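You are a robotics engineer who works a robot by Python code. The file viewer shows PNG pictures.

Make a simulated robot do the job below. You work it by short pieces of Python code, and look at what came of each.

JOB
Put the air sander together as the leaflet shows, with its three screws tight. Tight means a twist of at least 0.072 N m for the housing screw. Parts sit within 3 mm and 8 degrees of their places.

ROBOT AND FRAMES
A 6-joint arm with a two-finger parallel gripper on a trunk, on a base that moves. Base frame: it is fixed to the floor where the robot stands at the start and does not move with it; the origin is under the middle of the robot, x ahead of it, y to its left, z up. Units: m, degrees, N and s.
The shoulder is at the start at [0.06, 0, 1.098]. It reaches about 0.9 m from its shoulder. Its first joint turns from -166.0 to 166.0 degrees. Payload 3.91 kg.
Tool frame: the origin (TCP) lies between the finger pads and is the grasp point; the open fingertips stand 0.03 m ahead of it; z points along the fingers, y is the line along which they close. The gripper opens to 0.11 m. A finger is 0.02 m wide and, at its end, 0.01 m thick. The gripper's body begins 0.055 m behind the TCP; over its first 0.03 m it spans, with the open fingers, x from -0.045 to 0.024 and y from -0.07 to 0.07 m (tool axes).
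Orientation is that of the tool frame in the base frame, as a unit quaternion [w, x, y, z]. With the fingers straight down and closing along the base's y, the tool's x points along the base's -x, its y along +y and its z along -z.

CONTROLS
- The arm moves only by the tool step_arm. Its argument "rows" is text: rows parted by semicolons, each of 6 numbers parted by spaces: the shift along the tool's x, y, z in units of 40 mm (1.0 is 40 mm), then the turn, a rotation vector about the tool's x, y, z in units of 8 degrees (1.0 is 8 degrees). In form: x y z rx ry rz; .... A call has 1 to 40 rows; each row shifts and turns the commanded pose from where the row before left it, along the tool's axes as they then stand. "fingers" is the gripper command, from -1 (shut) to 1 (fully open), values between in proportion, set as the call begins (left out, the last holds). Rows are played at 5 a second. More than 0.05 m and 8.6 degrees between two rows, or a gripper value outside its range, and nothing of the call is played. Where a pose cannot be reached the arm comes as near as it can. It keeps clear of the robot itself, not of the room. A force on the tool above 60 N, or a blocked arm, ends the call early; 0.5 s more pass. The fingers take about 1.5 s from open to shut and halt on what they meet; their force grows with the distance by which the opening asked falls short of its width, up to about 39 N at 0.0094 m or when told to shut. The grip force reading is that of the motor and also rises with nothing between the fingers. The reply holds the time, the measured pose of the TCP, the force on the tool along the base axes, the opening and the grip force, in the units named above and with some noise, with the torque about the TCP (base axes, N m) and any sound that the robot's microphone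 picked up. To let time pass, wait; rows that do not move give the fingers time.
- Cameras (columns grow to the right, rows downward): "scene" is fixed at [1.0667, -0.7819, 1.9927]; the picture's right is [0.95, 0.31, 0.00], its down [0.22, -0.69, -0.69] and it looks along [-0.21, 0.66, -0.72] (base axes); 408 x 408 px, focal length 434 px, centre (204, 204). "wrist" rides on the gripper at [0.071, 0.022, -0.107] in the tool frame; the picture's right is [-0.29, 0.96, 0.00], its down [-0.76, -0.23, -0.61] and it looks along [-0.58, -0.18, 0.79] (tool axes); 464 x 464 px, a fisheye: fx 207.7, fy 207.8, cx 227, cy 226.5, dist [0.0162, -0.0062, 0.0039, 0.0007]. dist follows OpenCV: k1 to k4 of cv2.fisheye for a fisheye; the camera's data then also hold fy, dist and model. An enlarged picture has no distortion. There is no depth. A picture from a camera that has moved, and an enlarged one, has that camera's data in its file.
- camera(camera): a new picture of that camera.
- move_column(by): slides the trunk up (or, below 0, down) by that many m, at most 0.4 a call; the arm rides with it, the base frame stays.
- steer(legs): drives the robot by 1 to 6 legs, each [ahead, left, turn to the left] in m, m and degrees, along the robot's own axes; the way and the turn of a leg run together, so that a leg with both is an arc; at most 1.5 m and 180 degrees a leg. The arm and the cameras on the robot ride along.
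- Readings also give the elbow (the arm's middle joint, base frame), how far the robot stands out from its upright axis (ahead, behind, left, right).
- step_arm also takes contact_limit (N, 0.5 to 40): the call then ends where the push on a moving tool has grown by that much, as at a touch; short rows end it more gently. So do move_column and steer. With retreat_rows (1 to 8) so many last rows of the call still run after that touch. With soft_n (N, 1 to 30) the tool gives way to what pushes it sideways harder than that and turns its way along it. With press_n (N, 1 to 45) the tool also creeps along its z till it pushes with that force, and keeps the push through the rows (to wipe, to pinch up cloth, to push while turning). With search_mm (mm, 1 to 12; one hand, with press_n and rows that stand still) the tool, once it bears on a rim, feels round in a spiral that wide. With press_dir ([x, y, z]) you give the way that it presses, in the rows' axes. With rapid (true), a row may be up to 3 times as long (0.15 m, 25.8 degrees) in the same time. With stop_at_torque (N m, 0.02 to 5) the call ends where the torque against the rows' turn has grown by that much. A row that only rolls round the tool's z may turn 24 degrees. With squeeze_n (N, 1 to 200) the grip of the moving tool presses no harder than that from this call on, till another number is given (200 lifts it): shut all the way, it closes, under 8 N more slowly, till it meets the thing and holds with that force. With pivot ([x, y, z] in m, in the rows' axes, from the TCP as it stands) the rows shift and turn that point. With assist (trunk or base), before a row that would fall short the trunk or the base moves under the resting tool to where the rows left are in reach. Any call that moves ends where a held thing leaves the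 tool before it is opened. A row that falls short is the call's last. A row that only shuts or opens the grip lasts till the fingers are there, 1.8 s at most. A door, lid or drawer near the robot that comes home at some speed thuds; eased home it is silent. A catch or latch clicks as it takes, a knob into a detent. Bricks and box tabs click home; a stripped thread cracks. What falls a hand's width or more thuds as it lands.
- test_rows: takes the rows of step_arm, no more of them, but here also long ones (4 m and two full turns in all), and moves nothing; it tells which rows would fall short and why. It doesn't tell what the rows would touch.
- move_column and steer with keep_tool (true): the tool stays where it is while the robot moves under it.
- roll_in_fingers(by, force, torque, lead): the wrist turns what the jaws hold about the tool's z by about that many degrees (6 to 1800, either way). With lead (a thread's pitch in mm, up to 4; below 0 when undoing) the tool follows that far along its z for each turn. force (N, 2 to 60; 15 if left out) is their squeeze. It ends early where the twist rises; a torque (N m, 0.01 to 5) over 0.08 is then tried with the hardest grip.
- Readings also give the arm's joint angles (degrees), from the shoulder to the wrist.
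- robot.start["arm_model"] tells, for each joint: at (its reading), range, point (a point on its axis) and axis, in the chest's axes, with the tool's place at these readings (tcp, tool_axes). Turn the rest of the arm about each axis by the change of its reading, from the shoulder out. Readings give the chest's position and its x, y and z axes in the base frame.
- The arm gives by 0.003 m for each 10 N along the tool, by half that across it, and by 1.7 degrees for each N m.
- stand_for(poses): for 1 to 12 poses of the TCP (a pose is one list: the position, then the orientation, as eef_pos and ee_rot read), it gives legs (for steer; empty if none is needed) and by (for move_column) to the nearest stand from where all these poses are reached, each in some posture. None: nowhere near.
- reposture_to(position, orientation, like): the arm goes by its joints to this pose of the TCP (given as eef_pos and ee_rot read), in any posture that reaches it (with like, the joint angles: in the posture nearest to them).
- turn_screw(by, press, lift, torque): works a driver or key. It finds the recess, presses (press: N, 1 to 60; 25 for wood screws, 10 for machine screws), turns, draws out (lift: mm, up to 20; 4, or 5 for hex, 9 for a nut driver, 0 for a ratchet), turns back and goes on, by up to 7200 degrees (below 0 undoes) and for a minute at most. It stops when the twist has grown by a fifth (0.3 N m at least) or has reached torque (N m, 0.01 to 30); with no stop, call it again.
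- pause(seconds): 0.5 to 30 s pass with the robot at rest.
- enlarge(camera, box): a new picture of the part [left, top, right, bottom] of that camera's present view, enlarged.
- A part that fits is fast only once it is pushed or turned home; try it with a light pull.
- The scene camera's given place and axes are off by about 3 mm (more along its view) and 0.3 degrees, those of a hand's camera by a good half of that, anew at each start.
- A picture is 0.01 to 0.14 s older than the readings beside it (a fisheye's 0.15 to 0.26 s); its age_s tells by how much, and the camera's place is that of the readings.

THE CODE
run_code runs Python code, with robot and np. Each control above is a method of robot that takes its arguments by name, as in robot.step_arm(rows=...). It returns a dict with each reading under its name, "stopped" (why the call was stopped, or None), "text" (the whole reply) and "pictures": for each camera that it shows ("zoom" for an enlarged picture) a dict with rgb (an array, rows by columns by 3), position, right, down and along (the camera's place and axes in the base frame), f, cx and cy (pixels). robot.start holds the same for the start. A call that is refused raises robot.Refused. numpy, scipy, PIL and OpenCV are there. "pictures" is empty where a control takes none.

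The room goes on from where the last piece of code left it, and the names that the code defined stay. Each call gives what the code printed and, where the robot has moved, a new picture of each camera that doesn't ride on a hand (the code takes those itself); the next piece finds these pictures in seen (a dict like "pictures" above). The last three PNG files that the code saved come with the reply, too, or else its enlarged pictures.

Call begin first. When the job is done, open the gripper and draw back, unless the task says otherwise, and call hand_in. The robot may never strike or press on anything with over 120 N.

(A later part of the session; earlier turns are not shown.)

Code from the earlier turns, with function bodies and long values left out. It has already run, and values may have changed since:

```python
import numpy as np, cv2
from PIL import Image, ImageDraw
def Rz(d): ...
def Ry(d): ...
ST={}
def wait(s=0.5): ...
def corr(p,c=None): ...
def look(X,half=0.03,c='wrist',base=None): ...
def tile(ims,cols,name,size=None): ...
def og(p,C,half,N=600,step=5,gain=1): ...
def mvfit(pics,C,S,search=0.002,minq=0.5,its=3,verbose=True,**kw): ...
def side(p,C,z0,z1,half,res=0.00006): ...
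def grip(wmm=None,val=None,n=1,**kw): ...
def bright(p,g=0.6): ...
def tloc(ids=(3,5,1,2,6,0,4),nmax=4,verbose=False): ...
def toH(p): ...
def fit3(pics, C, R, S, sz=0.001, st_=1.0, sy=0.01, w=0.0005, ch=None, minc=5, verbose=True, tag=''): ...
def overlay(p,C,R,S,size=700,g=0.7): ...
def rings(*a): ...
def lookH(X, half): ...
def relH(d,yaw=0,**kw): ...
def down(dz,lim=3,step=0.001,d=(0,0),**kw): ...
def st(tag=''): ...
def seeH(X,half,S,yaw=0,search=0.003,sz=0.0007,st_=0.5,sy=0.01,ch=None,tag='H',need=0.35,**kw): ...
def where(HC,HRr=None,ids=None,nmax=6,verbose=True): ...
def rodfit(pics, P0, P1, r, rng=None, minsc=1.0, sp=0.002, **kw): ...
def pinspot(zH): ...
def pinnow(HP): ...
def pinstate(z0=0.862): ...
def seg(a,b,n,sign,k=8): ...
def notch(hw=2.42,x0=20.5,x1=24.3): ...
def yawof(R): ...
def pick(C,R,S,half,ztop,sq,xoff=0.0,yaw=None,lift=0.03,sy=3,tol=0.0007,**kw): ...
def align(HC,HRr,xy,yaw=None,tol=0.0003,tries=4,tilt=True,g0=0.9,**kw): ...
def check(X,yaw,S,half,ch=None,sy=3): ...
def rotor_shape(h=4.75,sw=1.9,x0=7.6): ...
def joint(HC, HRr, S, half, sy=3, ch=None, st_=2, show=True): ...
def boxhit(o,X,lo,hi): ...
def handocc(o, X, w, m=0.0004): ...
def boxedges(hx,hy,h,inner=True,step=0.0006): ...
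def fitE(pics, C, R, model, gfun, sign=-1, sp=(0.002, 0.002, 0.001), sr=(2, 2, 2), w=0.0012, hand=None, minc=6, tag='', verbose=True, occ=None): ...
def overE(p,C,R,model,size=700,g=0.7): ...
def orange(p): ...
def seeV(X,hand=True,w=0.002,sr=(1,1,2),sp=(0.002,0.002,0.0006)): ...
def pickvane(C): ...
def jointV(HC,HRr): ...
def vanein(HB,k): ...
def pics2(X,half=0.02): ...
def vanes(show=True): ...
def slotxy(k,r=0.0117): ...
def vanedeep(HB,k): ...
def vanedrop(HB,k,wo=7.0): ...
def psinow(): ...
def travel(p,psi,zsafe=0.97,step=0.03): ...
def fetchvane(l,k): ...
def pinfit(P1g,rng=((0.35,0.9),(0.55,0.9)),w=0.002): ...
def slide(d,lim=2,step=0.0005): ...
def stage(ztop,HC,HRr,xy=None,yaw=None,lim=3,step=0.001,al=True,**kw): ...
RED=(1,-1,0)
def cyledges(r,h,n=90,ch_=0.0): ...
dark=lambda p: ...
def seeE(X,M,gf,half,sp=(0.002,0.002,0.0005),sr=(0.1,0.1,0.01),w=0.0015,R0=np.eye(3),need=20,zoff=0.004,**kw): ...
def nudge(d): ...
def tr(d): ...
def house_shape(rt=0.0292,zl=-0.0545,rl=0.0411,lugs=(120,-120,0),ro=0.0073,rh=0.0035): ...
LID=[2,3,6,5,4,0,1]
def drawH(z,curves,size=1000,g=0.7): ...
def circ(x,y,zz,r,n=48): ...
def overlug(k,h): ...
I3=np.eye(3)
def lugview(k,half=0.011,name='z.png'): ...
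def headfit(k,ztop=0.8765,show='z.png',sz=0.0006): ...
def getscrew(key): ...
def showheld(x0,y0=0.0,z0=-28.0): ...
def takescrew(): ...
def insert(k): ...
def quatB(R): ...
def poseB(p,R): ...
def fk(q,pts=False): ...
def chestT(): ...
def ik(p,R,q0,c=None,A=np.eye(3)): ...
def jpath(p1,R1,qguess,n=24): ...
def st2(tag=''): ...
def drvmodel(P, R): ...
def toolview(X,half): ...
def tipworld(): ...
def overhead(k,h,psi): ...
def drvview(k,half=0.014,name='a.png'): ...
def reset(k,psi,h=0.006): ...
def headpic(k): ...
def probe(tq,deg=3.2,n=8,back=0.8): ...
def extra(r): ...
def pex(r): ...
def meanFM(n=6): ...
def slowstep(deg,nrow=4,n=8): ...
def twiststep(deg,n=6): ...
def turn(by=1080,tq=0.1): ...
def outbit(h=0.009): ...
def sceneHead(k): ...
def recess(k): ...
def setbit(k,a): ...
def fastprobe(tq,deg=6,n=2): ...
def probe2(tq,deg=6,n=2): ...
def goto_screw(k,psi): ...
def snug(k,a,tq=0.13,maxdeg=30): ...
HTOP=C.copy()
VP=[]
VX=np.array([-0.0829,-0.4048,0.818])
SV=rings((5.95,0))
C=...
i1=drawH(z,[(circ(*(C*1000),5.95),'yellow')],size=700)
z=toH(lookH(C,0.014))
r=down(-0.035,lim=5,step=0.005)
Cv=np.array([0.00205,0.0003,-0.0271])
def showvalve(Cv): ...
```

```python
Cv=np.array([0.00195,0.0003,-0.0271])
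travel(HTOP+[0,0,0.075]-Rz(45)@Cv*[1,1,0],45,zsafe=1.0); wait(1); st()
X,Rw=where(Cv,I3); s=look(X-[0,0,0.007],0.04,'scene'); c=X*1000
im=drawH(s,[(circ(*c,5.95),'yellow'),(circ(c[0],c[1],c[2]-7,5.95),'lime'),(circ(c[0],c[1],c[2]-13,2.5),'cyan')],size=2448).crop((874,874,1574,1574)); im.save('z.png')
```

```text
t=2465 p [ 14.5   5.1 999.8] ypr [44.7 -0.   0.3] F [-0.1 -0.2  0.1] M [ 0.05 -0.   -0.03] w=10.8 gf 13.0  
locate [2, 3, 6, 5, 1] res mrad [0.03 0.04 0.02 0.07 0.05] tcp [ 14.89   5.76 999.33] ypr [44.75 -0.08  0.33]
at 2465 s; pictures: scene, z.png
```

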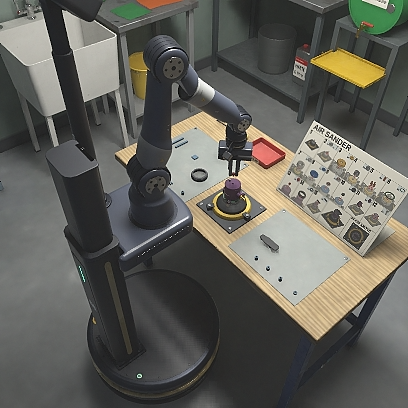

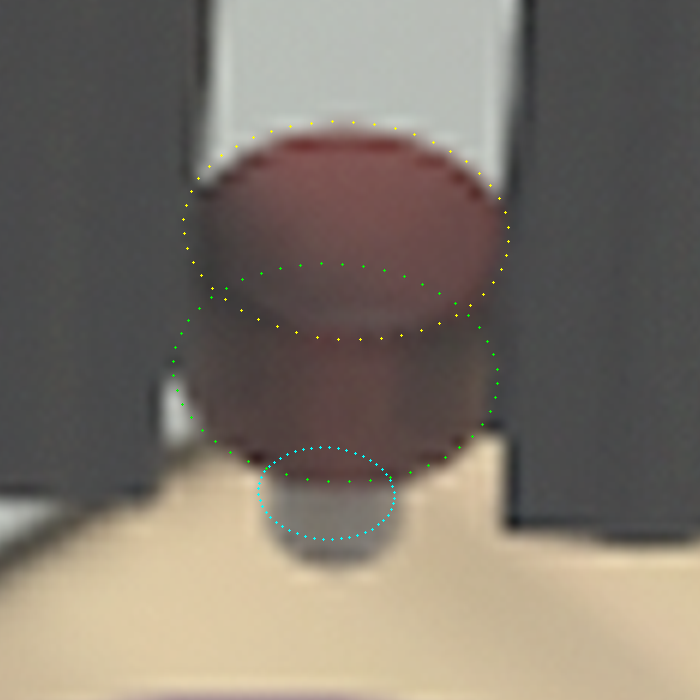

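```python
VT=Cv-[0,0,0.0145]
travel(HTOP+[0,0,0.058]-Rz(90)@Cv*[1,1,0],90,zsafe=0.995); wait(1); st()
ok=stage(HTOP[2]+0.004,VT,I3,xy=HTOP[:2],lim=3,step=0.002,tilt=False,tol=0.0004)
X,Rw=align(VT,I3,HTOP[:2],tilt=False,tol=0.00035,g0=0.6)
def valveview():
    X,Rw=where(Cv,I3,verbose=False); c=X*1000; h=HTOP*1000
    z=corr(look((X+HTOP)/2,0.016,base=ST['b']),ST['c']); s=look((X+HTOP)/2,0.04,'scene')
    cv=[(circ(*c,5.95),'yellow'),(circ(c[0],c[1],c[2]-7,5.95),'lime'),(circ(c[0],c[1],c[2]-14.5,2.5),'cyan'),(circ(*h,3.5),'red')]
    tile([drawH(z,cv,size=800),drawH(s,cv,size=1600).crop((400,400,1200,1200))],2,'a.png',800); print('cap top',np.round(c,2))
valveview()
```

```text
t=2469 p [ 15.8   4.2 981.4] ypr [90.3 -0.2  0.2] F [-0.2  0.  -0.3] M [-0.01 -0.01  0.03] w=10.8 gf 13.2  
  part [ 15.25   7.34 939.89] ypr [90.33 -0.21  0.05] err [ 0.4  -1.63]
  part [ 16.51   5.81 939.85] ypr [90.33 -0.19  0.05] err [-0.86 -0.1 ]
  part [ 16.51   5.7  939.3 ] ypr [90.33 -0.2   0.02] err [-0.86  0.01]
  part [ 16.35   5.53 939.74] ypr [90.33 -0.2   0.02] err [-0.7   0.18]
 t=2476 p [ 17.1   2.  969.4] ypr [90.3 -0.2  0.2] F [-0.3 -0.3 -0. ] M [-0.01 -0.02  0.01] w=10.8 gf 13.1  
  now [ 16.02   5.26 927.84] [90.33 -0.18  0.05]
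  part [ 16.02   5.26 927.84] ypr [90.33 -0.18  0.05] err [-0.37  0.45]
  part [ 15.27   5.67 927.24] ypr [90.33 -0.2   0.05] err [0.38 0.04]
  part [ 15.4    5.59 927.32] ypr [90.33 -0.19  0.06] err [0.25 0.12]
cap top [ 15.35   5.57 941.83]
at 2479 s; pictures: scene, a.png
```

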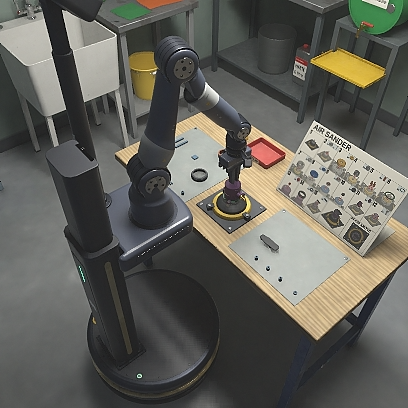

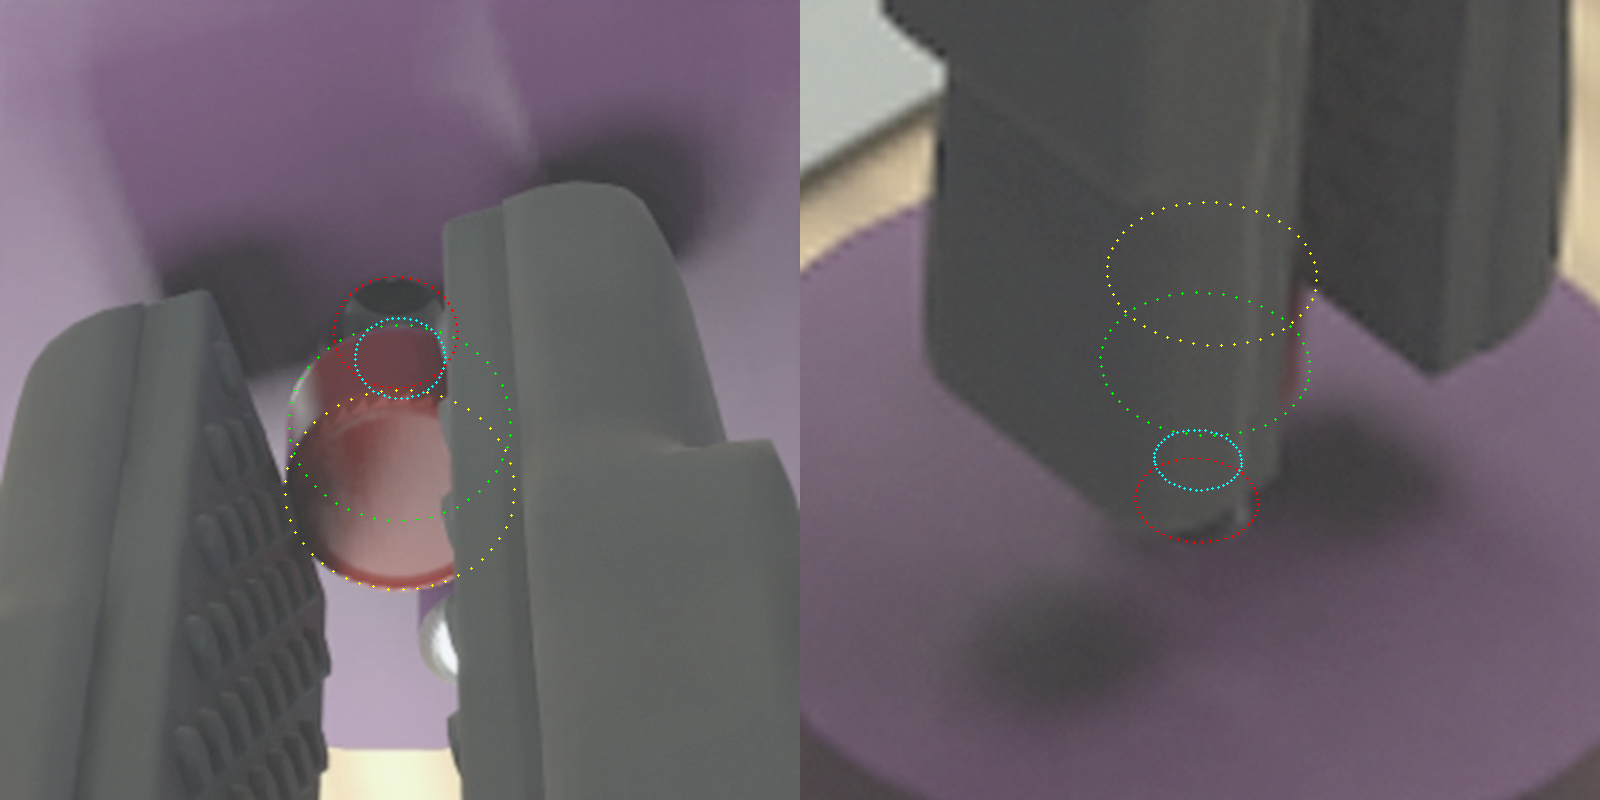

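```python
ok=stage(HTOP[2]+0.0062,Cv,I3,lim=2.5,step=0.0005,al=False)
valveview()
```

```text
stopped in row 8:  t=2481 p [ 17.    2.8 966.6] ypr [90.3 -0.2  0.1] F [-0.6  0.2  0.7] M [-0.02  0.03 -0.02] w=10.8 gf 13.0  
  now [ 16.05   5.69 938.88] [90.34 -0.14  0.06]
cap top [ 16.05   5.69 938.88]
at 2481 s; pictures: scene, a.png
```

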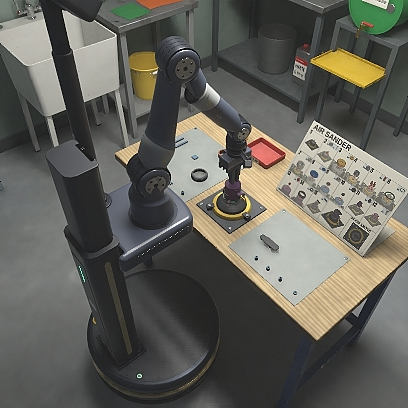

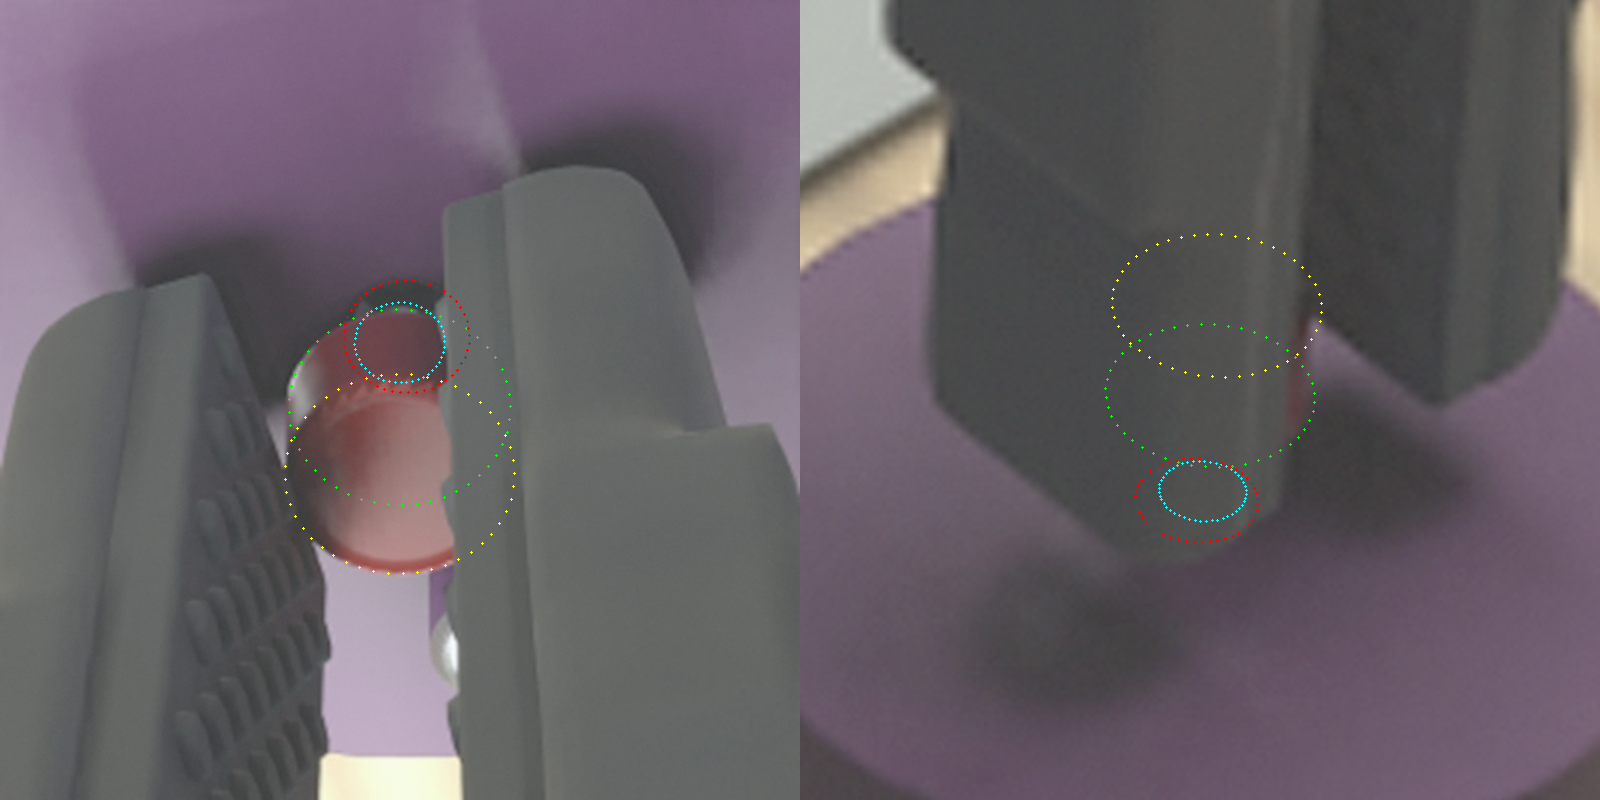

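```python
X,Rw=where(Cv,I3,verbose=False)
r=down(X[2]-(HTOP[2]+0.0062),lim=3,step=0.0005,d=(-0.0005,0.0001)) if False else None
nudge([-0.0004,0.0001,0.0003]); X,Rw=where(Cv,I3,verbose=False); print(X*1000); st()
ok=stage(HTOP[2]+0.0062,Cv,I3,lim=3,step=0.0005,al=False)
valveview()
```

```text
[ 15.5047   6.1343 939.0019]
 t=2483 p [ 16.3   2.7 966.7] ypr [90.3 -0.2  0.2] F [ 0.1 -0.1 -0.1] M [ 0.    0.01 -0.02] w=10.8 gf 13.2  
stopped in row 3:  t=2484 p [ 16.5   2.6 966.6] ypr [90.3 -0.2  0.1] F [-1.  -1.   0.8] M [-0.03  0.05  0.02] w=10.8 gf 13.2  
  now [ 15.61   6.03 938.84] [90.34 -0.14 -0.01]
cap top [ 15.61   6.03 938.84]
at 2484 s; pictures: scene, a.png
```

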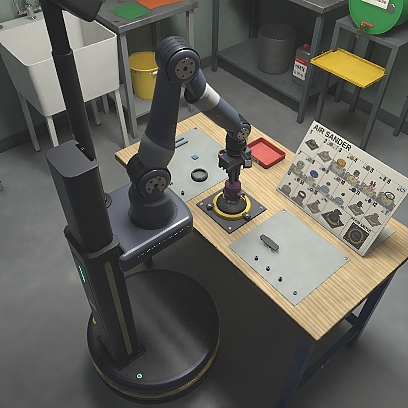

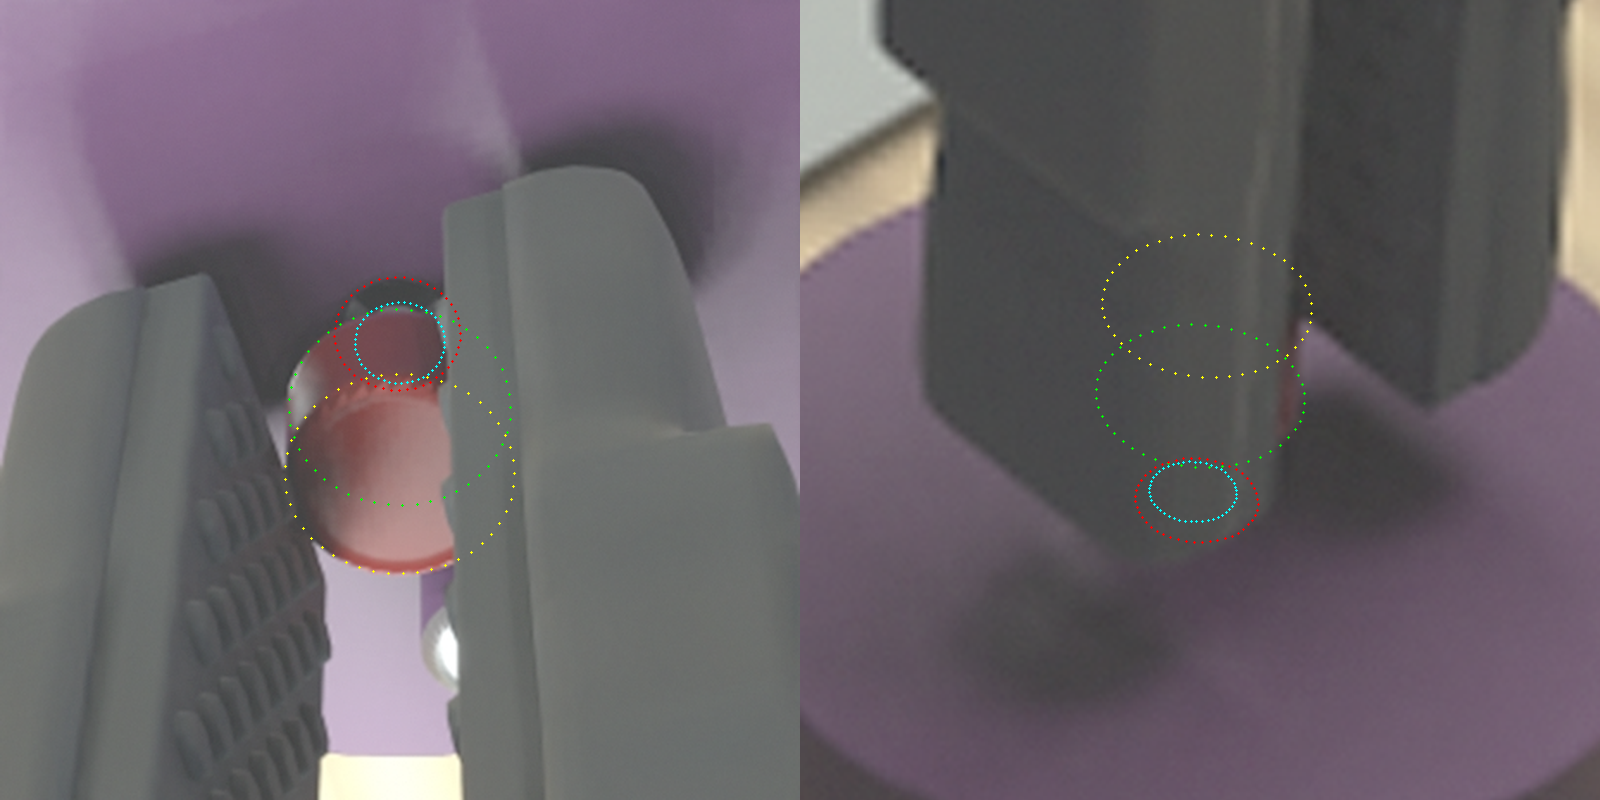

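```python
r=down(-0.0012,lim=5,step=0.0006); wait()
X,Rw=align(Cv,I3,HTOP[:2]+[-0.0004,-0.0003],tilt=False,tol=0.00025,g0=0.6,tries=5)
ok=stage(HTOP[2]+0.0062,Cv,I3,lim=3,step=0.0005,al=False)
valveview()
```

```text
part [ 15.36   5.96 940.06] ypr [90.32 -0.21  0.07] err [-0.11 -0.56]
  part [ 15.36   5.74 940.49] ypr [90.33 -0.21  0.07] err [-0.11 -0.33]
  part [ 15.45   5.52 939.91] ypr [90.33 -0.21  0.08] err [-0.2  -0.11]
stopped in row 19: t=2493 p [ 15.2   2.7 959.1] ypr [90.3 -0.2  0.2] F [-0.1 -0.1  0.5] M [-0.01  0.04  0.05] w=10.8 gf 13.1  
  now [ 15.77   5.33 932.4 ] [90.33 -0.17  0.05]
cap top [ 15.77   5.32 932.4 ]
at 2493 s; pictures: scene, a.png
```

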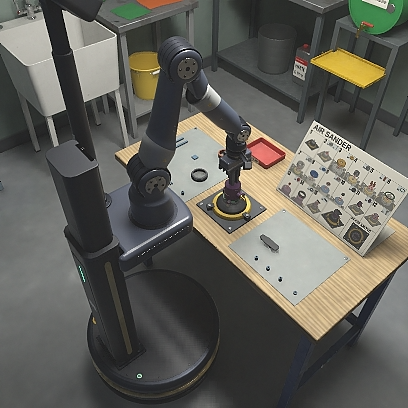

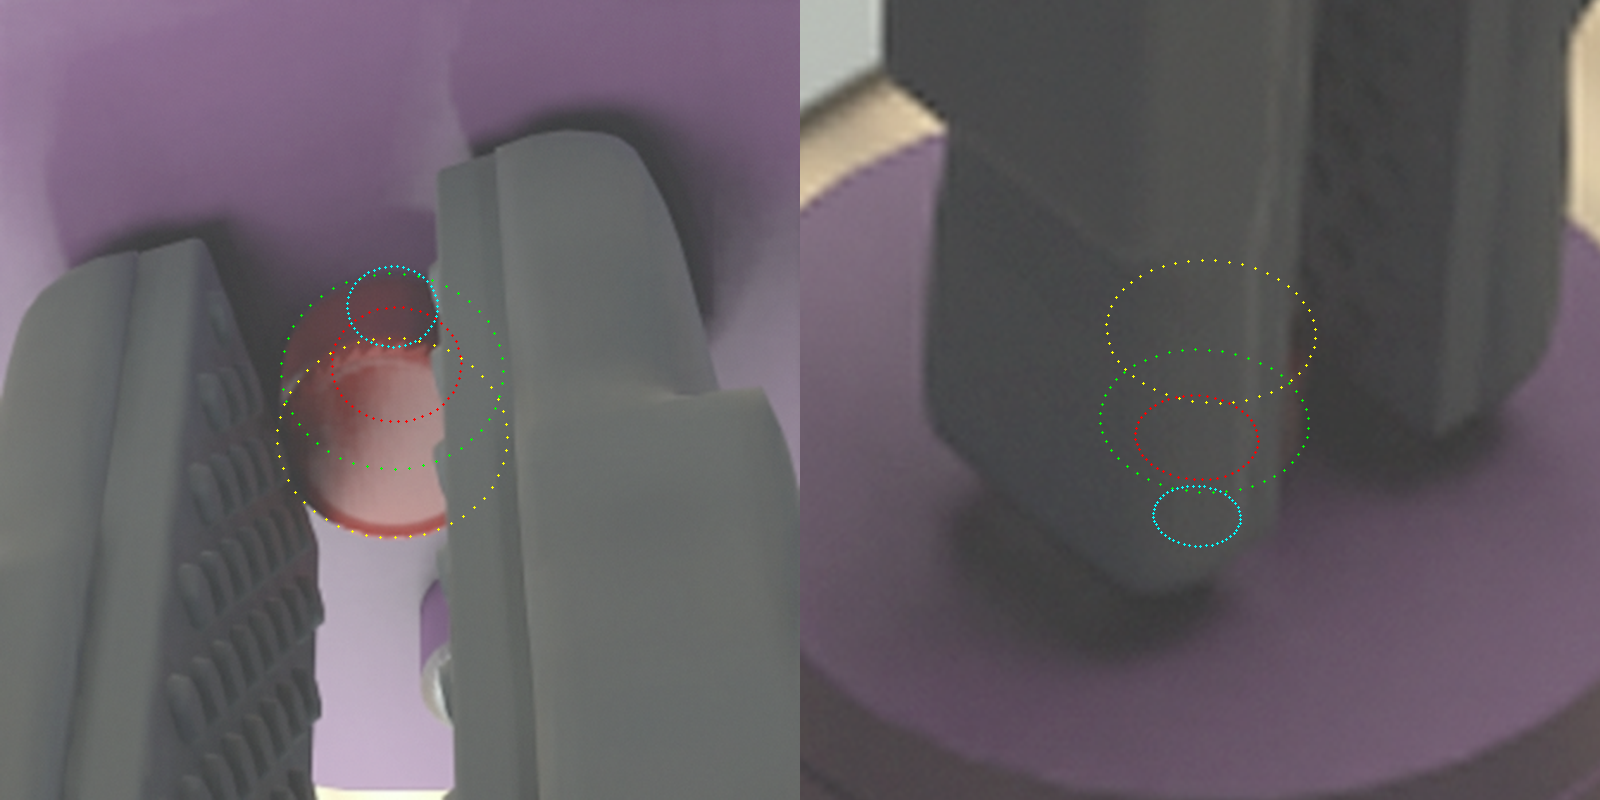

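```python
r=down(0.0035,lim=7,step=0.0004); pex(r); wait(); st()
X,Rw=where(Cv,I3,verbose=False); print(X*1000)
valveview()
```

```text
>> stopped in row 7: the force on the tool changed by as much as was asked; the commanded pose now lies on the row's line, as far along as the tool got
 t=2496 p [ 14.7   2.7 959.1] ypr [90.3 -0.4 -0. ] F [ 0.2 -0.8  1.4] M [-0.02 -0.05  0.  ] w=10.8 gf 12.8  
[ 15.5342   5.3652 932.3939]
cap top [ 15.53   5.36 932.39]
at 2496 s; pictures: scene, a.png
```

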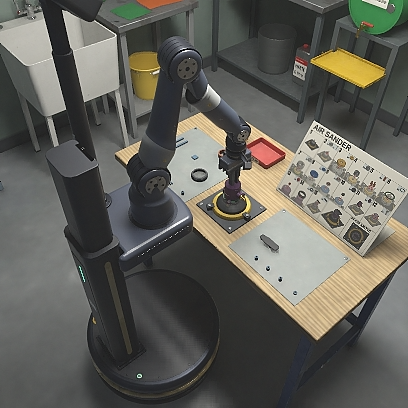

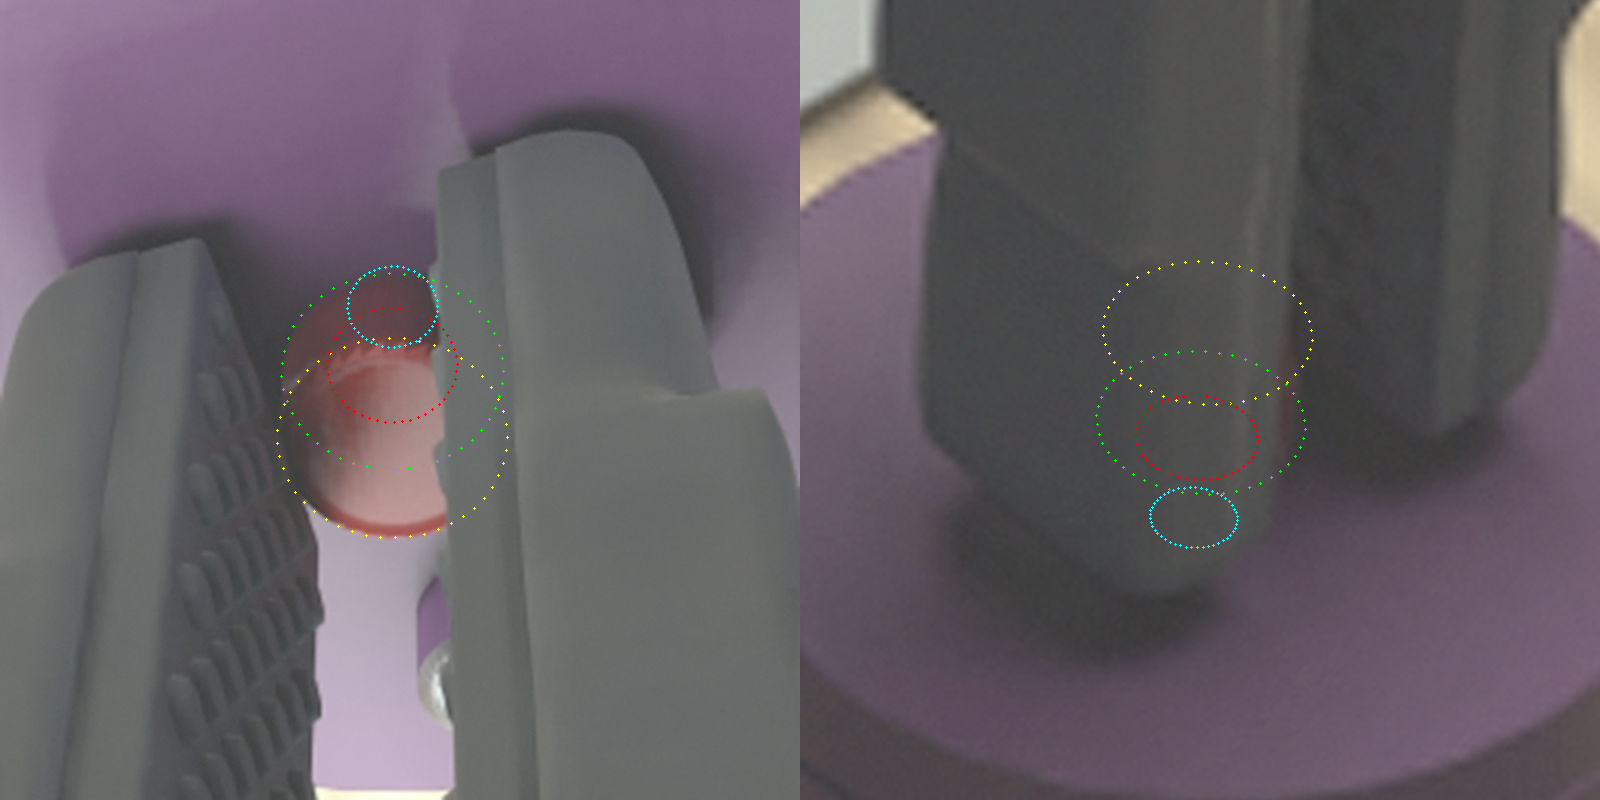

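```python
r=grip(22); pex(r); wait(1.5); st()
r=down(-0.035,lim=4,step=0.004); pex(r); grip(60); wait(1.5); st()
tloc(LID,6,True); X=HTOP+[0,0,0.008]
z=corr(look(X,0.016,base=ST['b']),ST['c']); s=look(X,0.04,'scene')
C,R=fit3([z,s],X,I3,SV,sz=0.002,st_=2,tag='valve',ch=RED); c=C*1000
cv=[(circ(*c,5.95),'yellow'),(circ(c[0],c[1],HTOP[2]*1000,5.95),'lime')]
tile([drawH(z,cv,size=800),drawH(s,cv,size=2000).crop((600,600,1400,1400))],2,'a.png',800)
```

```text
t=2498 p [ 15.1   2.9 958.9] ypr [90.3 -0.4 -0. ] F [ 0.2 -0.1  0.1] M [-0.01 -0.03  0.01] w=21.9 gf 0.1  
 t=2502 p [ 14.7   1.4 994.7] ypr [90.3 -0.4 -0. ] F [0.1 0.1 0.1] M [-0.02 -0.02 -0.02] w=59.8 gf 0.1  
locate [3, 6, 5, 4, 0, 1] res mrad [0.04 0.02 0.01 0.04 0.07 0.06] tcp [ 15.25   3.17 994.53] ypr [90.32 -0.24 -0.  ]
valve C [ 15.43   5.98 931.34] yaw,pitch,roll [-0.    0.52  0.07] sd [0.02 0.02 0.04 0.24 0.26 0.01] inl 144/144 bias 0.00
at 2502 s; pictures: scene, a.png
```

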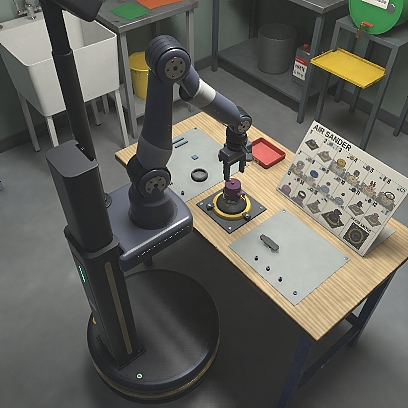

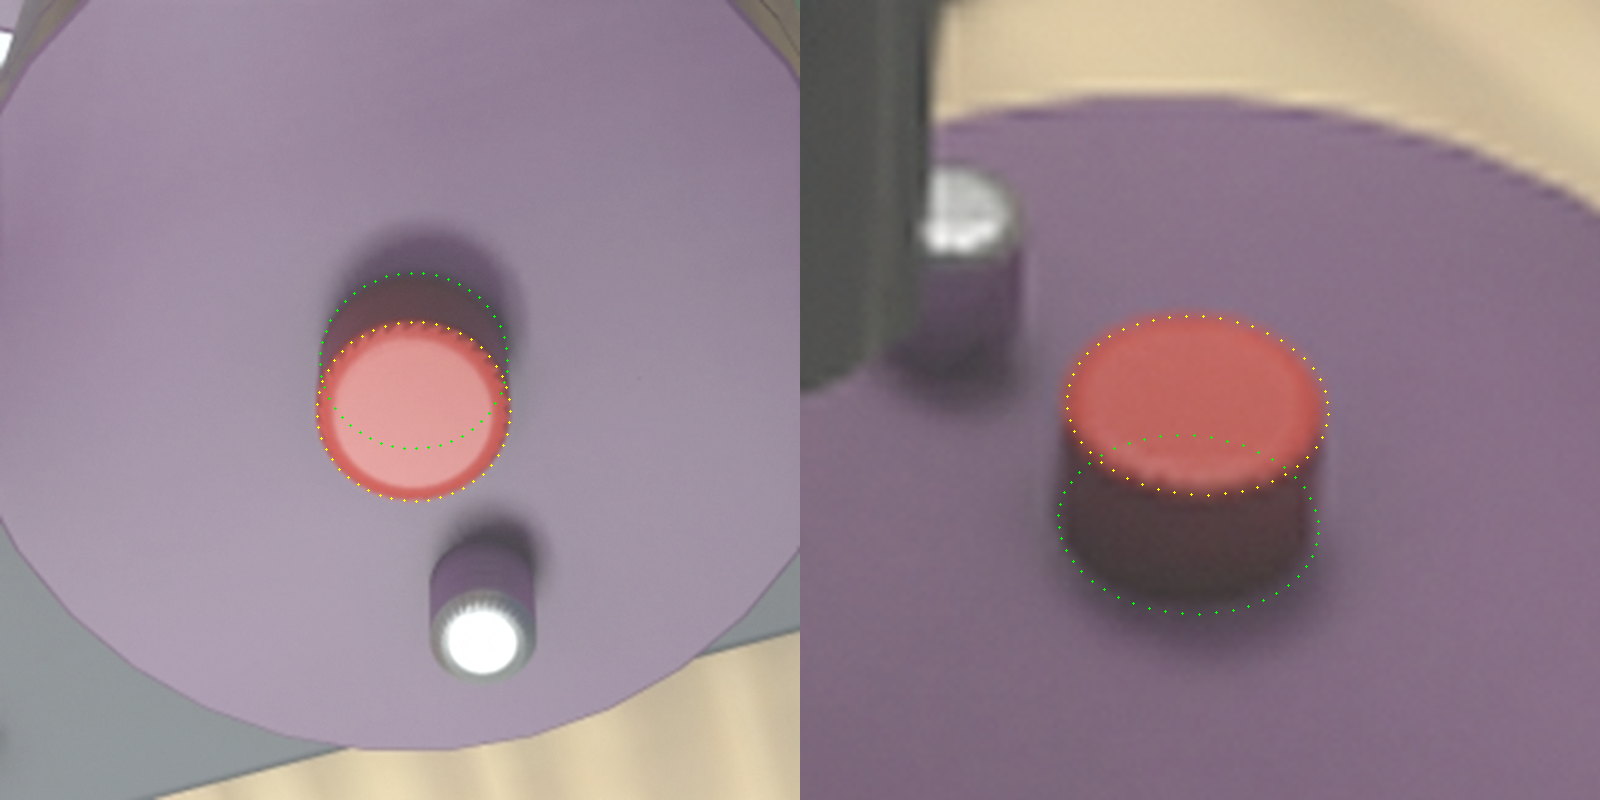

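```python
VALVE=C.copy()
GX=np.array([0.029,0.214,0.819]); GP=[]
grip(100); wait(1)
for psi in (120,-90,0):
    u=np.array([np.cos(np.radians(psi)),np.sin(np.radians(psi)),0])
    travel(GX+[0,0,0.07]+u*0.005,psi,zsafe=0.99 if psi==120 else 0.888); wait(1); st()
    GP.append(corr(look(GX-[0,0,0.008],0.042)))
s=look(GX-[0,0,0.008],0.045,'scene')
tile([bright(p,0.55)['rgb'] for p in GP],3,'a.png',660)
tile([og(bright(p,0.55),GX,0.042,660,5) for p in GP],3,'b.png',660)
Image.fromarray(bright(s,0.55)['rgb']).resize((800,800),Image.LANCZOS).save('s.png')
```

```text
t=2509 p [ 27.5 218.  886.9] ypr [120.5  -0.1  -0.2] F [ 0.1 -0.1 -0.1] M [ 0.03 -0.01 -0.02] w=99.8 gf 0.0  
 t=2518 p [ 28.9 208.4 889.2] ypr [-89.6   0.2  -0.3] F [-0.2  0.1  0.1] M [-0.01  0.01  0.02] w=99.8 gf 0.0  
 t=2523 p [ 34.4 215.2 888.6] ypr [-0.3  0.2 -0. ] F [-0.1 -0.1 -0.1] M [ 0.03 -0.03  0.01] w=99.8 gf 0.1
at 2523 s; pictures: scene, a.png, b.png, s.png
```

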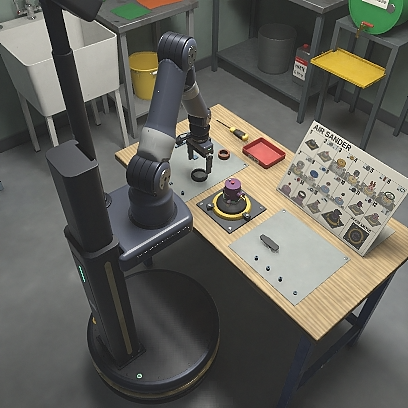

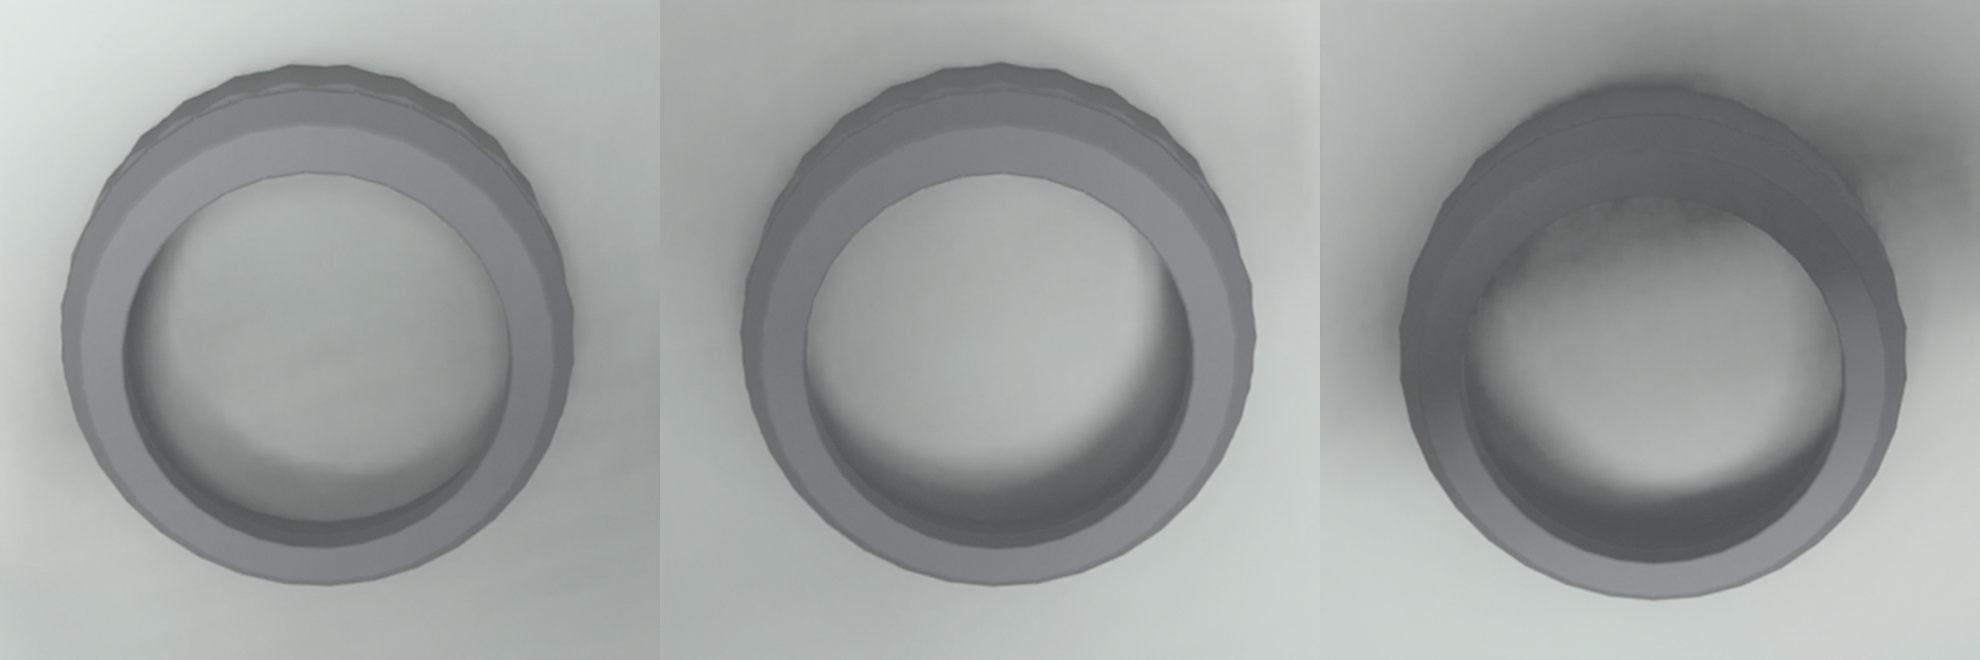

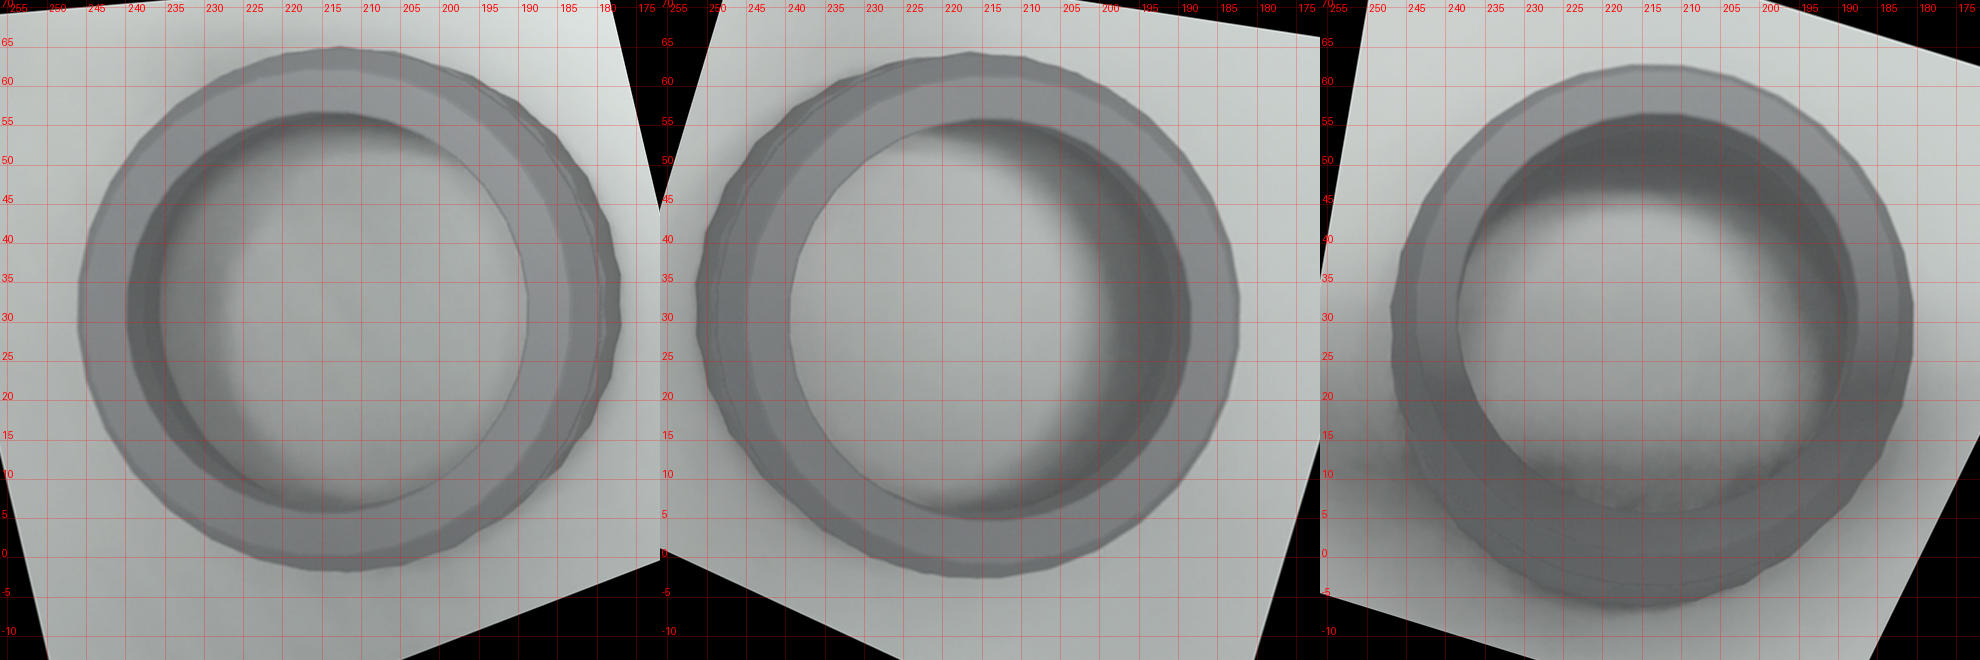

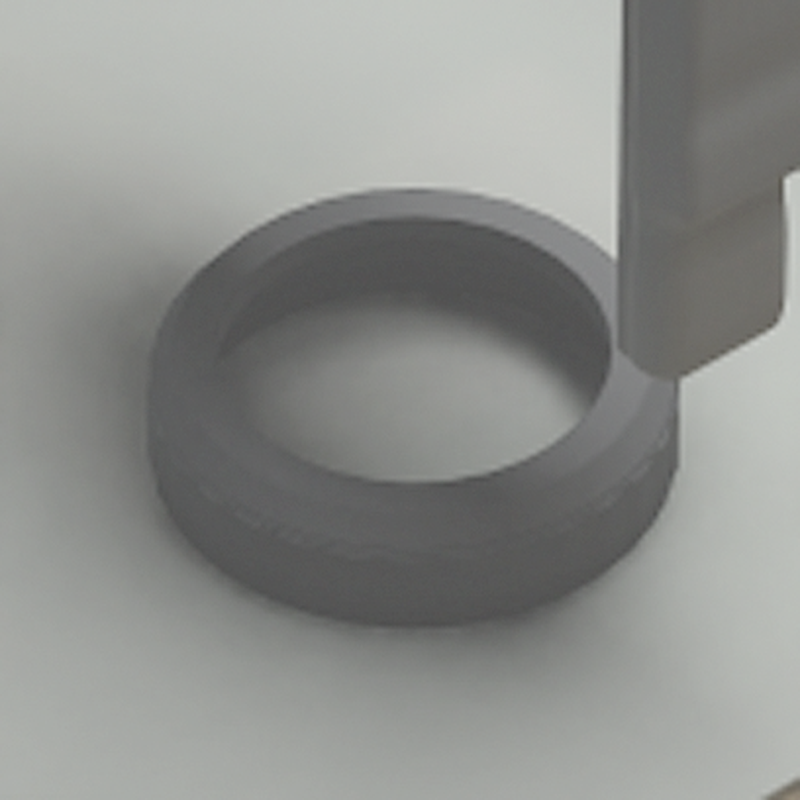

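```python
SG=rings((25.45,0),(31.05,0))
Cg=mvfit(GP,np.array([0.0308,0.2139,0.819]),SG,minq=0.3)
for p in GP:
    C,R=fit3([p],Cg,I3,SG,sz=0.0007,st_=0.3,tag='one',minc=3)
grip(84); wait(1)
C,R=seeH(ST['R'].T@np.zeros(3)+(Cg-ST['p']),0.042,SG,sz=0.0005,st_=0.3,need=0.25)
```

```text
[ 30.82 213.8  820.11] n 3 err [0.56 0.6  0.65] grow -0.16 turn 0.0
one C [ 31.21 214.58 818.73] yaw,pitch,roll [-0.    0.12  0.21] sd [0.02 0.04 0.12 0.15 0.15 0.01] inl 95/144 bias -0.00
one C [ 30.28 213.82 818.91] yaw,pitch,roll [ 0.    0.17 -0.32] sd [0.02 0.04 0.12 0.15 0.14 0.01] inl 96/144 bias 0.00
one C [ 31.4  212.98 818.56] yaw,pitch,roll [-0.   -0.06 -0.28] sd [0.06 0.02 0.15 0.16 0.17 0.01] inl 64/144 bias 0.00
H C [ -3.07  -2.91 -68.38] yaw,pitch,roll [-0.   -0.22 -0.22] sd [0.06 0.03 0.15 0.16 0.18 0.01] inl 57/144 bias 0.00
at 2526 s; pictures: scene, 6383_zoom.png
```

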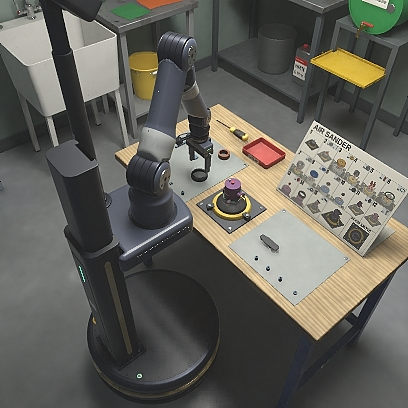

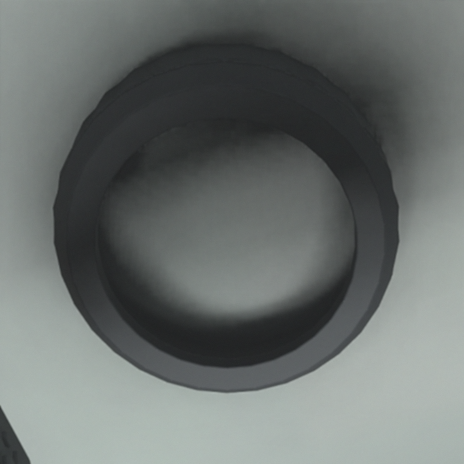

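```python
Cg=np.array([0.0308,0.2139,0.8195])
travel(Cg+[0,0,0.06],90,zsafe=0.878); wait(1); st()
C,R=seeH(Rz(-90)@(Cg-ST['p']),0.042,SG,sz=0.0005,st_=0.3,need=0.25)
HC,HRr=pick(C,R,SG,0.042,-0.0162,20,xoff=0.0,yaw=None,lift=0.04,sy=0.01,need=0.25)
z=toH(lookH(HC,0.042)); overlay(z,HC,HRr,SG,size=900,g=0.55).save('z.png') if hasattr(overlay(z,HC,HRr,SG),'save') else None
```

```text
t=2531 p [ 31.3 214.5 879.7] ypr [90.  -0.1 -0.1] F [-0.1 -0.1  0.2] M [-0.02 -0.01 -0.01] w=83.7 gf 0.1  
H C [ -1.12  -0.46 -60.56] yaw,pitch,roll [-0.   -0.42 -0.05] sd [0.04 0.02 0.11 0.14 0.14 0.01] inl 96/144 bias -0.00
 t=2533 p [ 31.3 211.  834.9] ypr [90.  -0.2 -0.2] F [ 0.1 -0.2  0. ] M [ 0.04  0.01 -0.01] w=83.7 gf 0.2  
H C [  0.15   0.51 -15.39] yaw,pitch,roll [-0.   -0.04  0.39] sd [0.05 0.03 0.1  0.1  0.1  0.01] inl 99/144 bias 0.00
 t=2535 p [ 31.2 211.2 835.2] ypr [90.  -0.3 -0. ] F [ 0.  -0.2  0.8] M [-0.02  0.03 -0.03] w=67.1 gf 19.2  
 t=2539 p [ 31.8 212.4 875.4] ypr [90.  -0.4 -0. ] F [-0.3 -0.4  0.4] M [-0.02  0.01  0.  ] w=67.1 gf 18.2  
H C [ -0.12  -0.02 -16.07] yaw,pitch,roll [-0.   -0.37 -0.12] sd [0.05 0.03 0.1  0.11 0.1  0.01] inl 102/144 bias 0.00
at 2539 s; pictures: scene, z.png
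```

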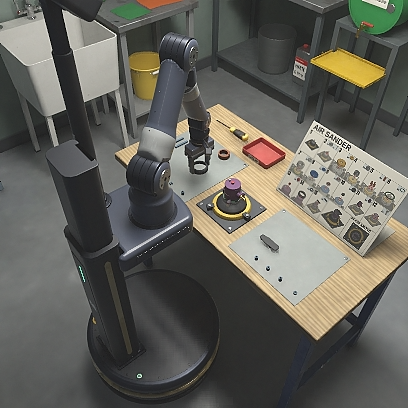

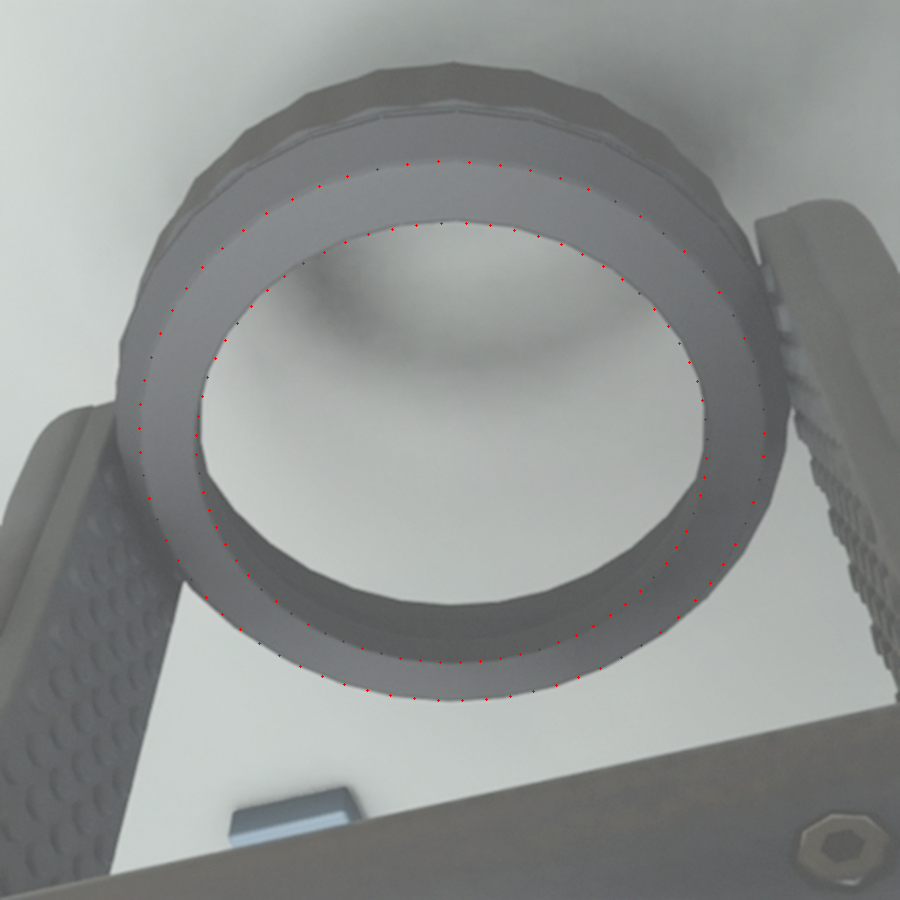

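```python
travel(HTOP+[0,0,0.075],90,zsafe=1.0); wait(1); st()
HC2,HRr2=joint(HC,HRr,SG,0.04,sy=0.01,st_=0.5)
z=toH(lookH(HC,0.042)); c=HC*1000
drawH(z,[(circ(c[0],c[1],c[2]-18,29.8,96),'red'),(circ(c[0],c[1],c[2]-5,25.4,96),'cyan'),(circ(c[0],c[1],c[2]-18,33.8,96),'yellow')],size=1000,g=0.5).save('z.png')
```

```text
t=2545 p [ 16.3   7.  998.8] ypr [90.   0.1 -0.1] F [ 0.   0.1 -0.2] M [ 0.01 -0.02  0.  ] w=67.1 gf 18.9  
locate [3, 6, 5, 0, 1] res mrad [0.05 0.02 0.03 0.03 0.02] tcp [ 16.17   8.31 998.15] ypr [90.18  0.06 -0.11]
joint C [ 16.13   7.93 982.57] yaw,pitch,roll [90.18  0.11 -0.05] sd [0.02 0.02 0.03 0.04 0.05 0.01] inl 184/288 bias 0.00
in hand [ -0.35   0.03 -15.58] [-0.   -0.06  0.05]
at 2545 s; pictures: scene, a.png, z.png
```

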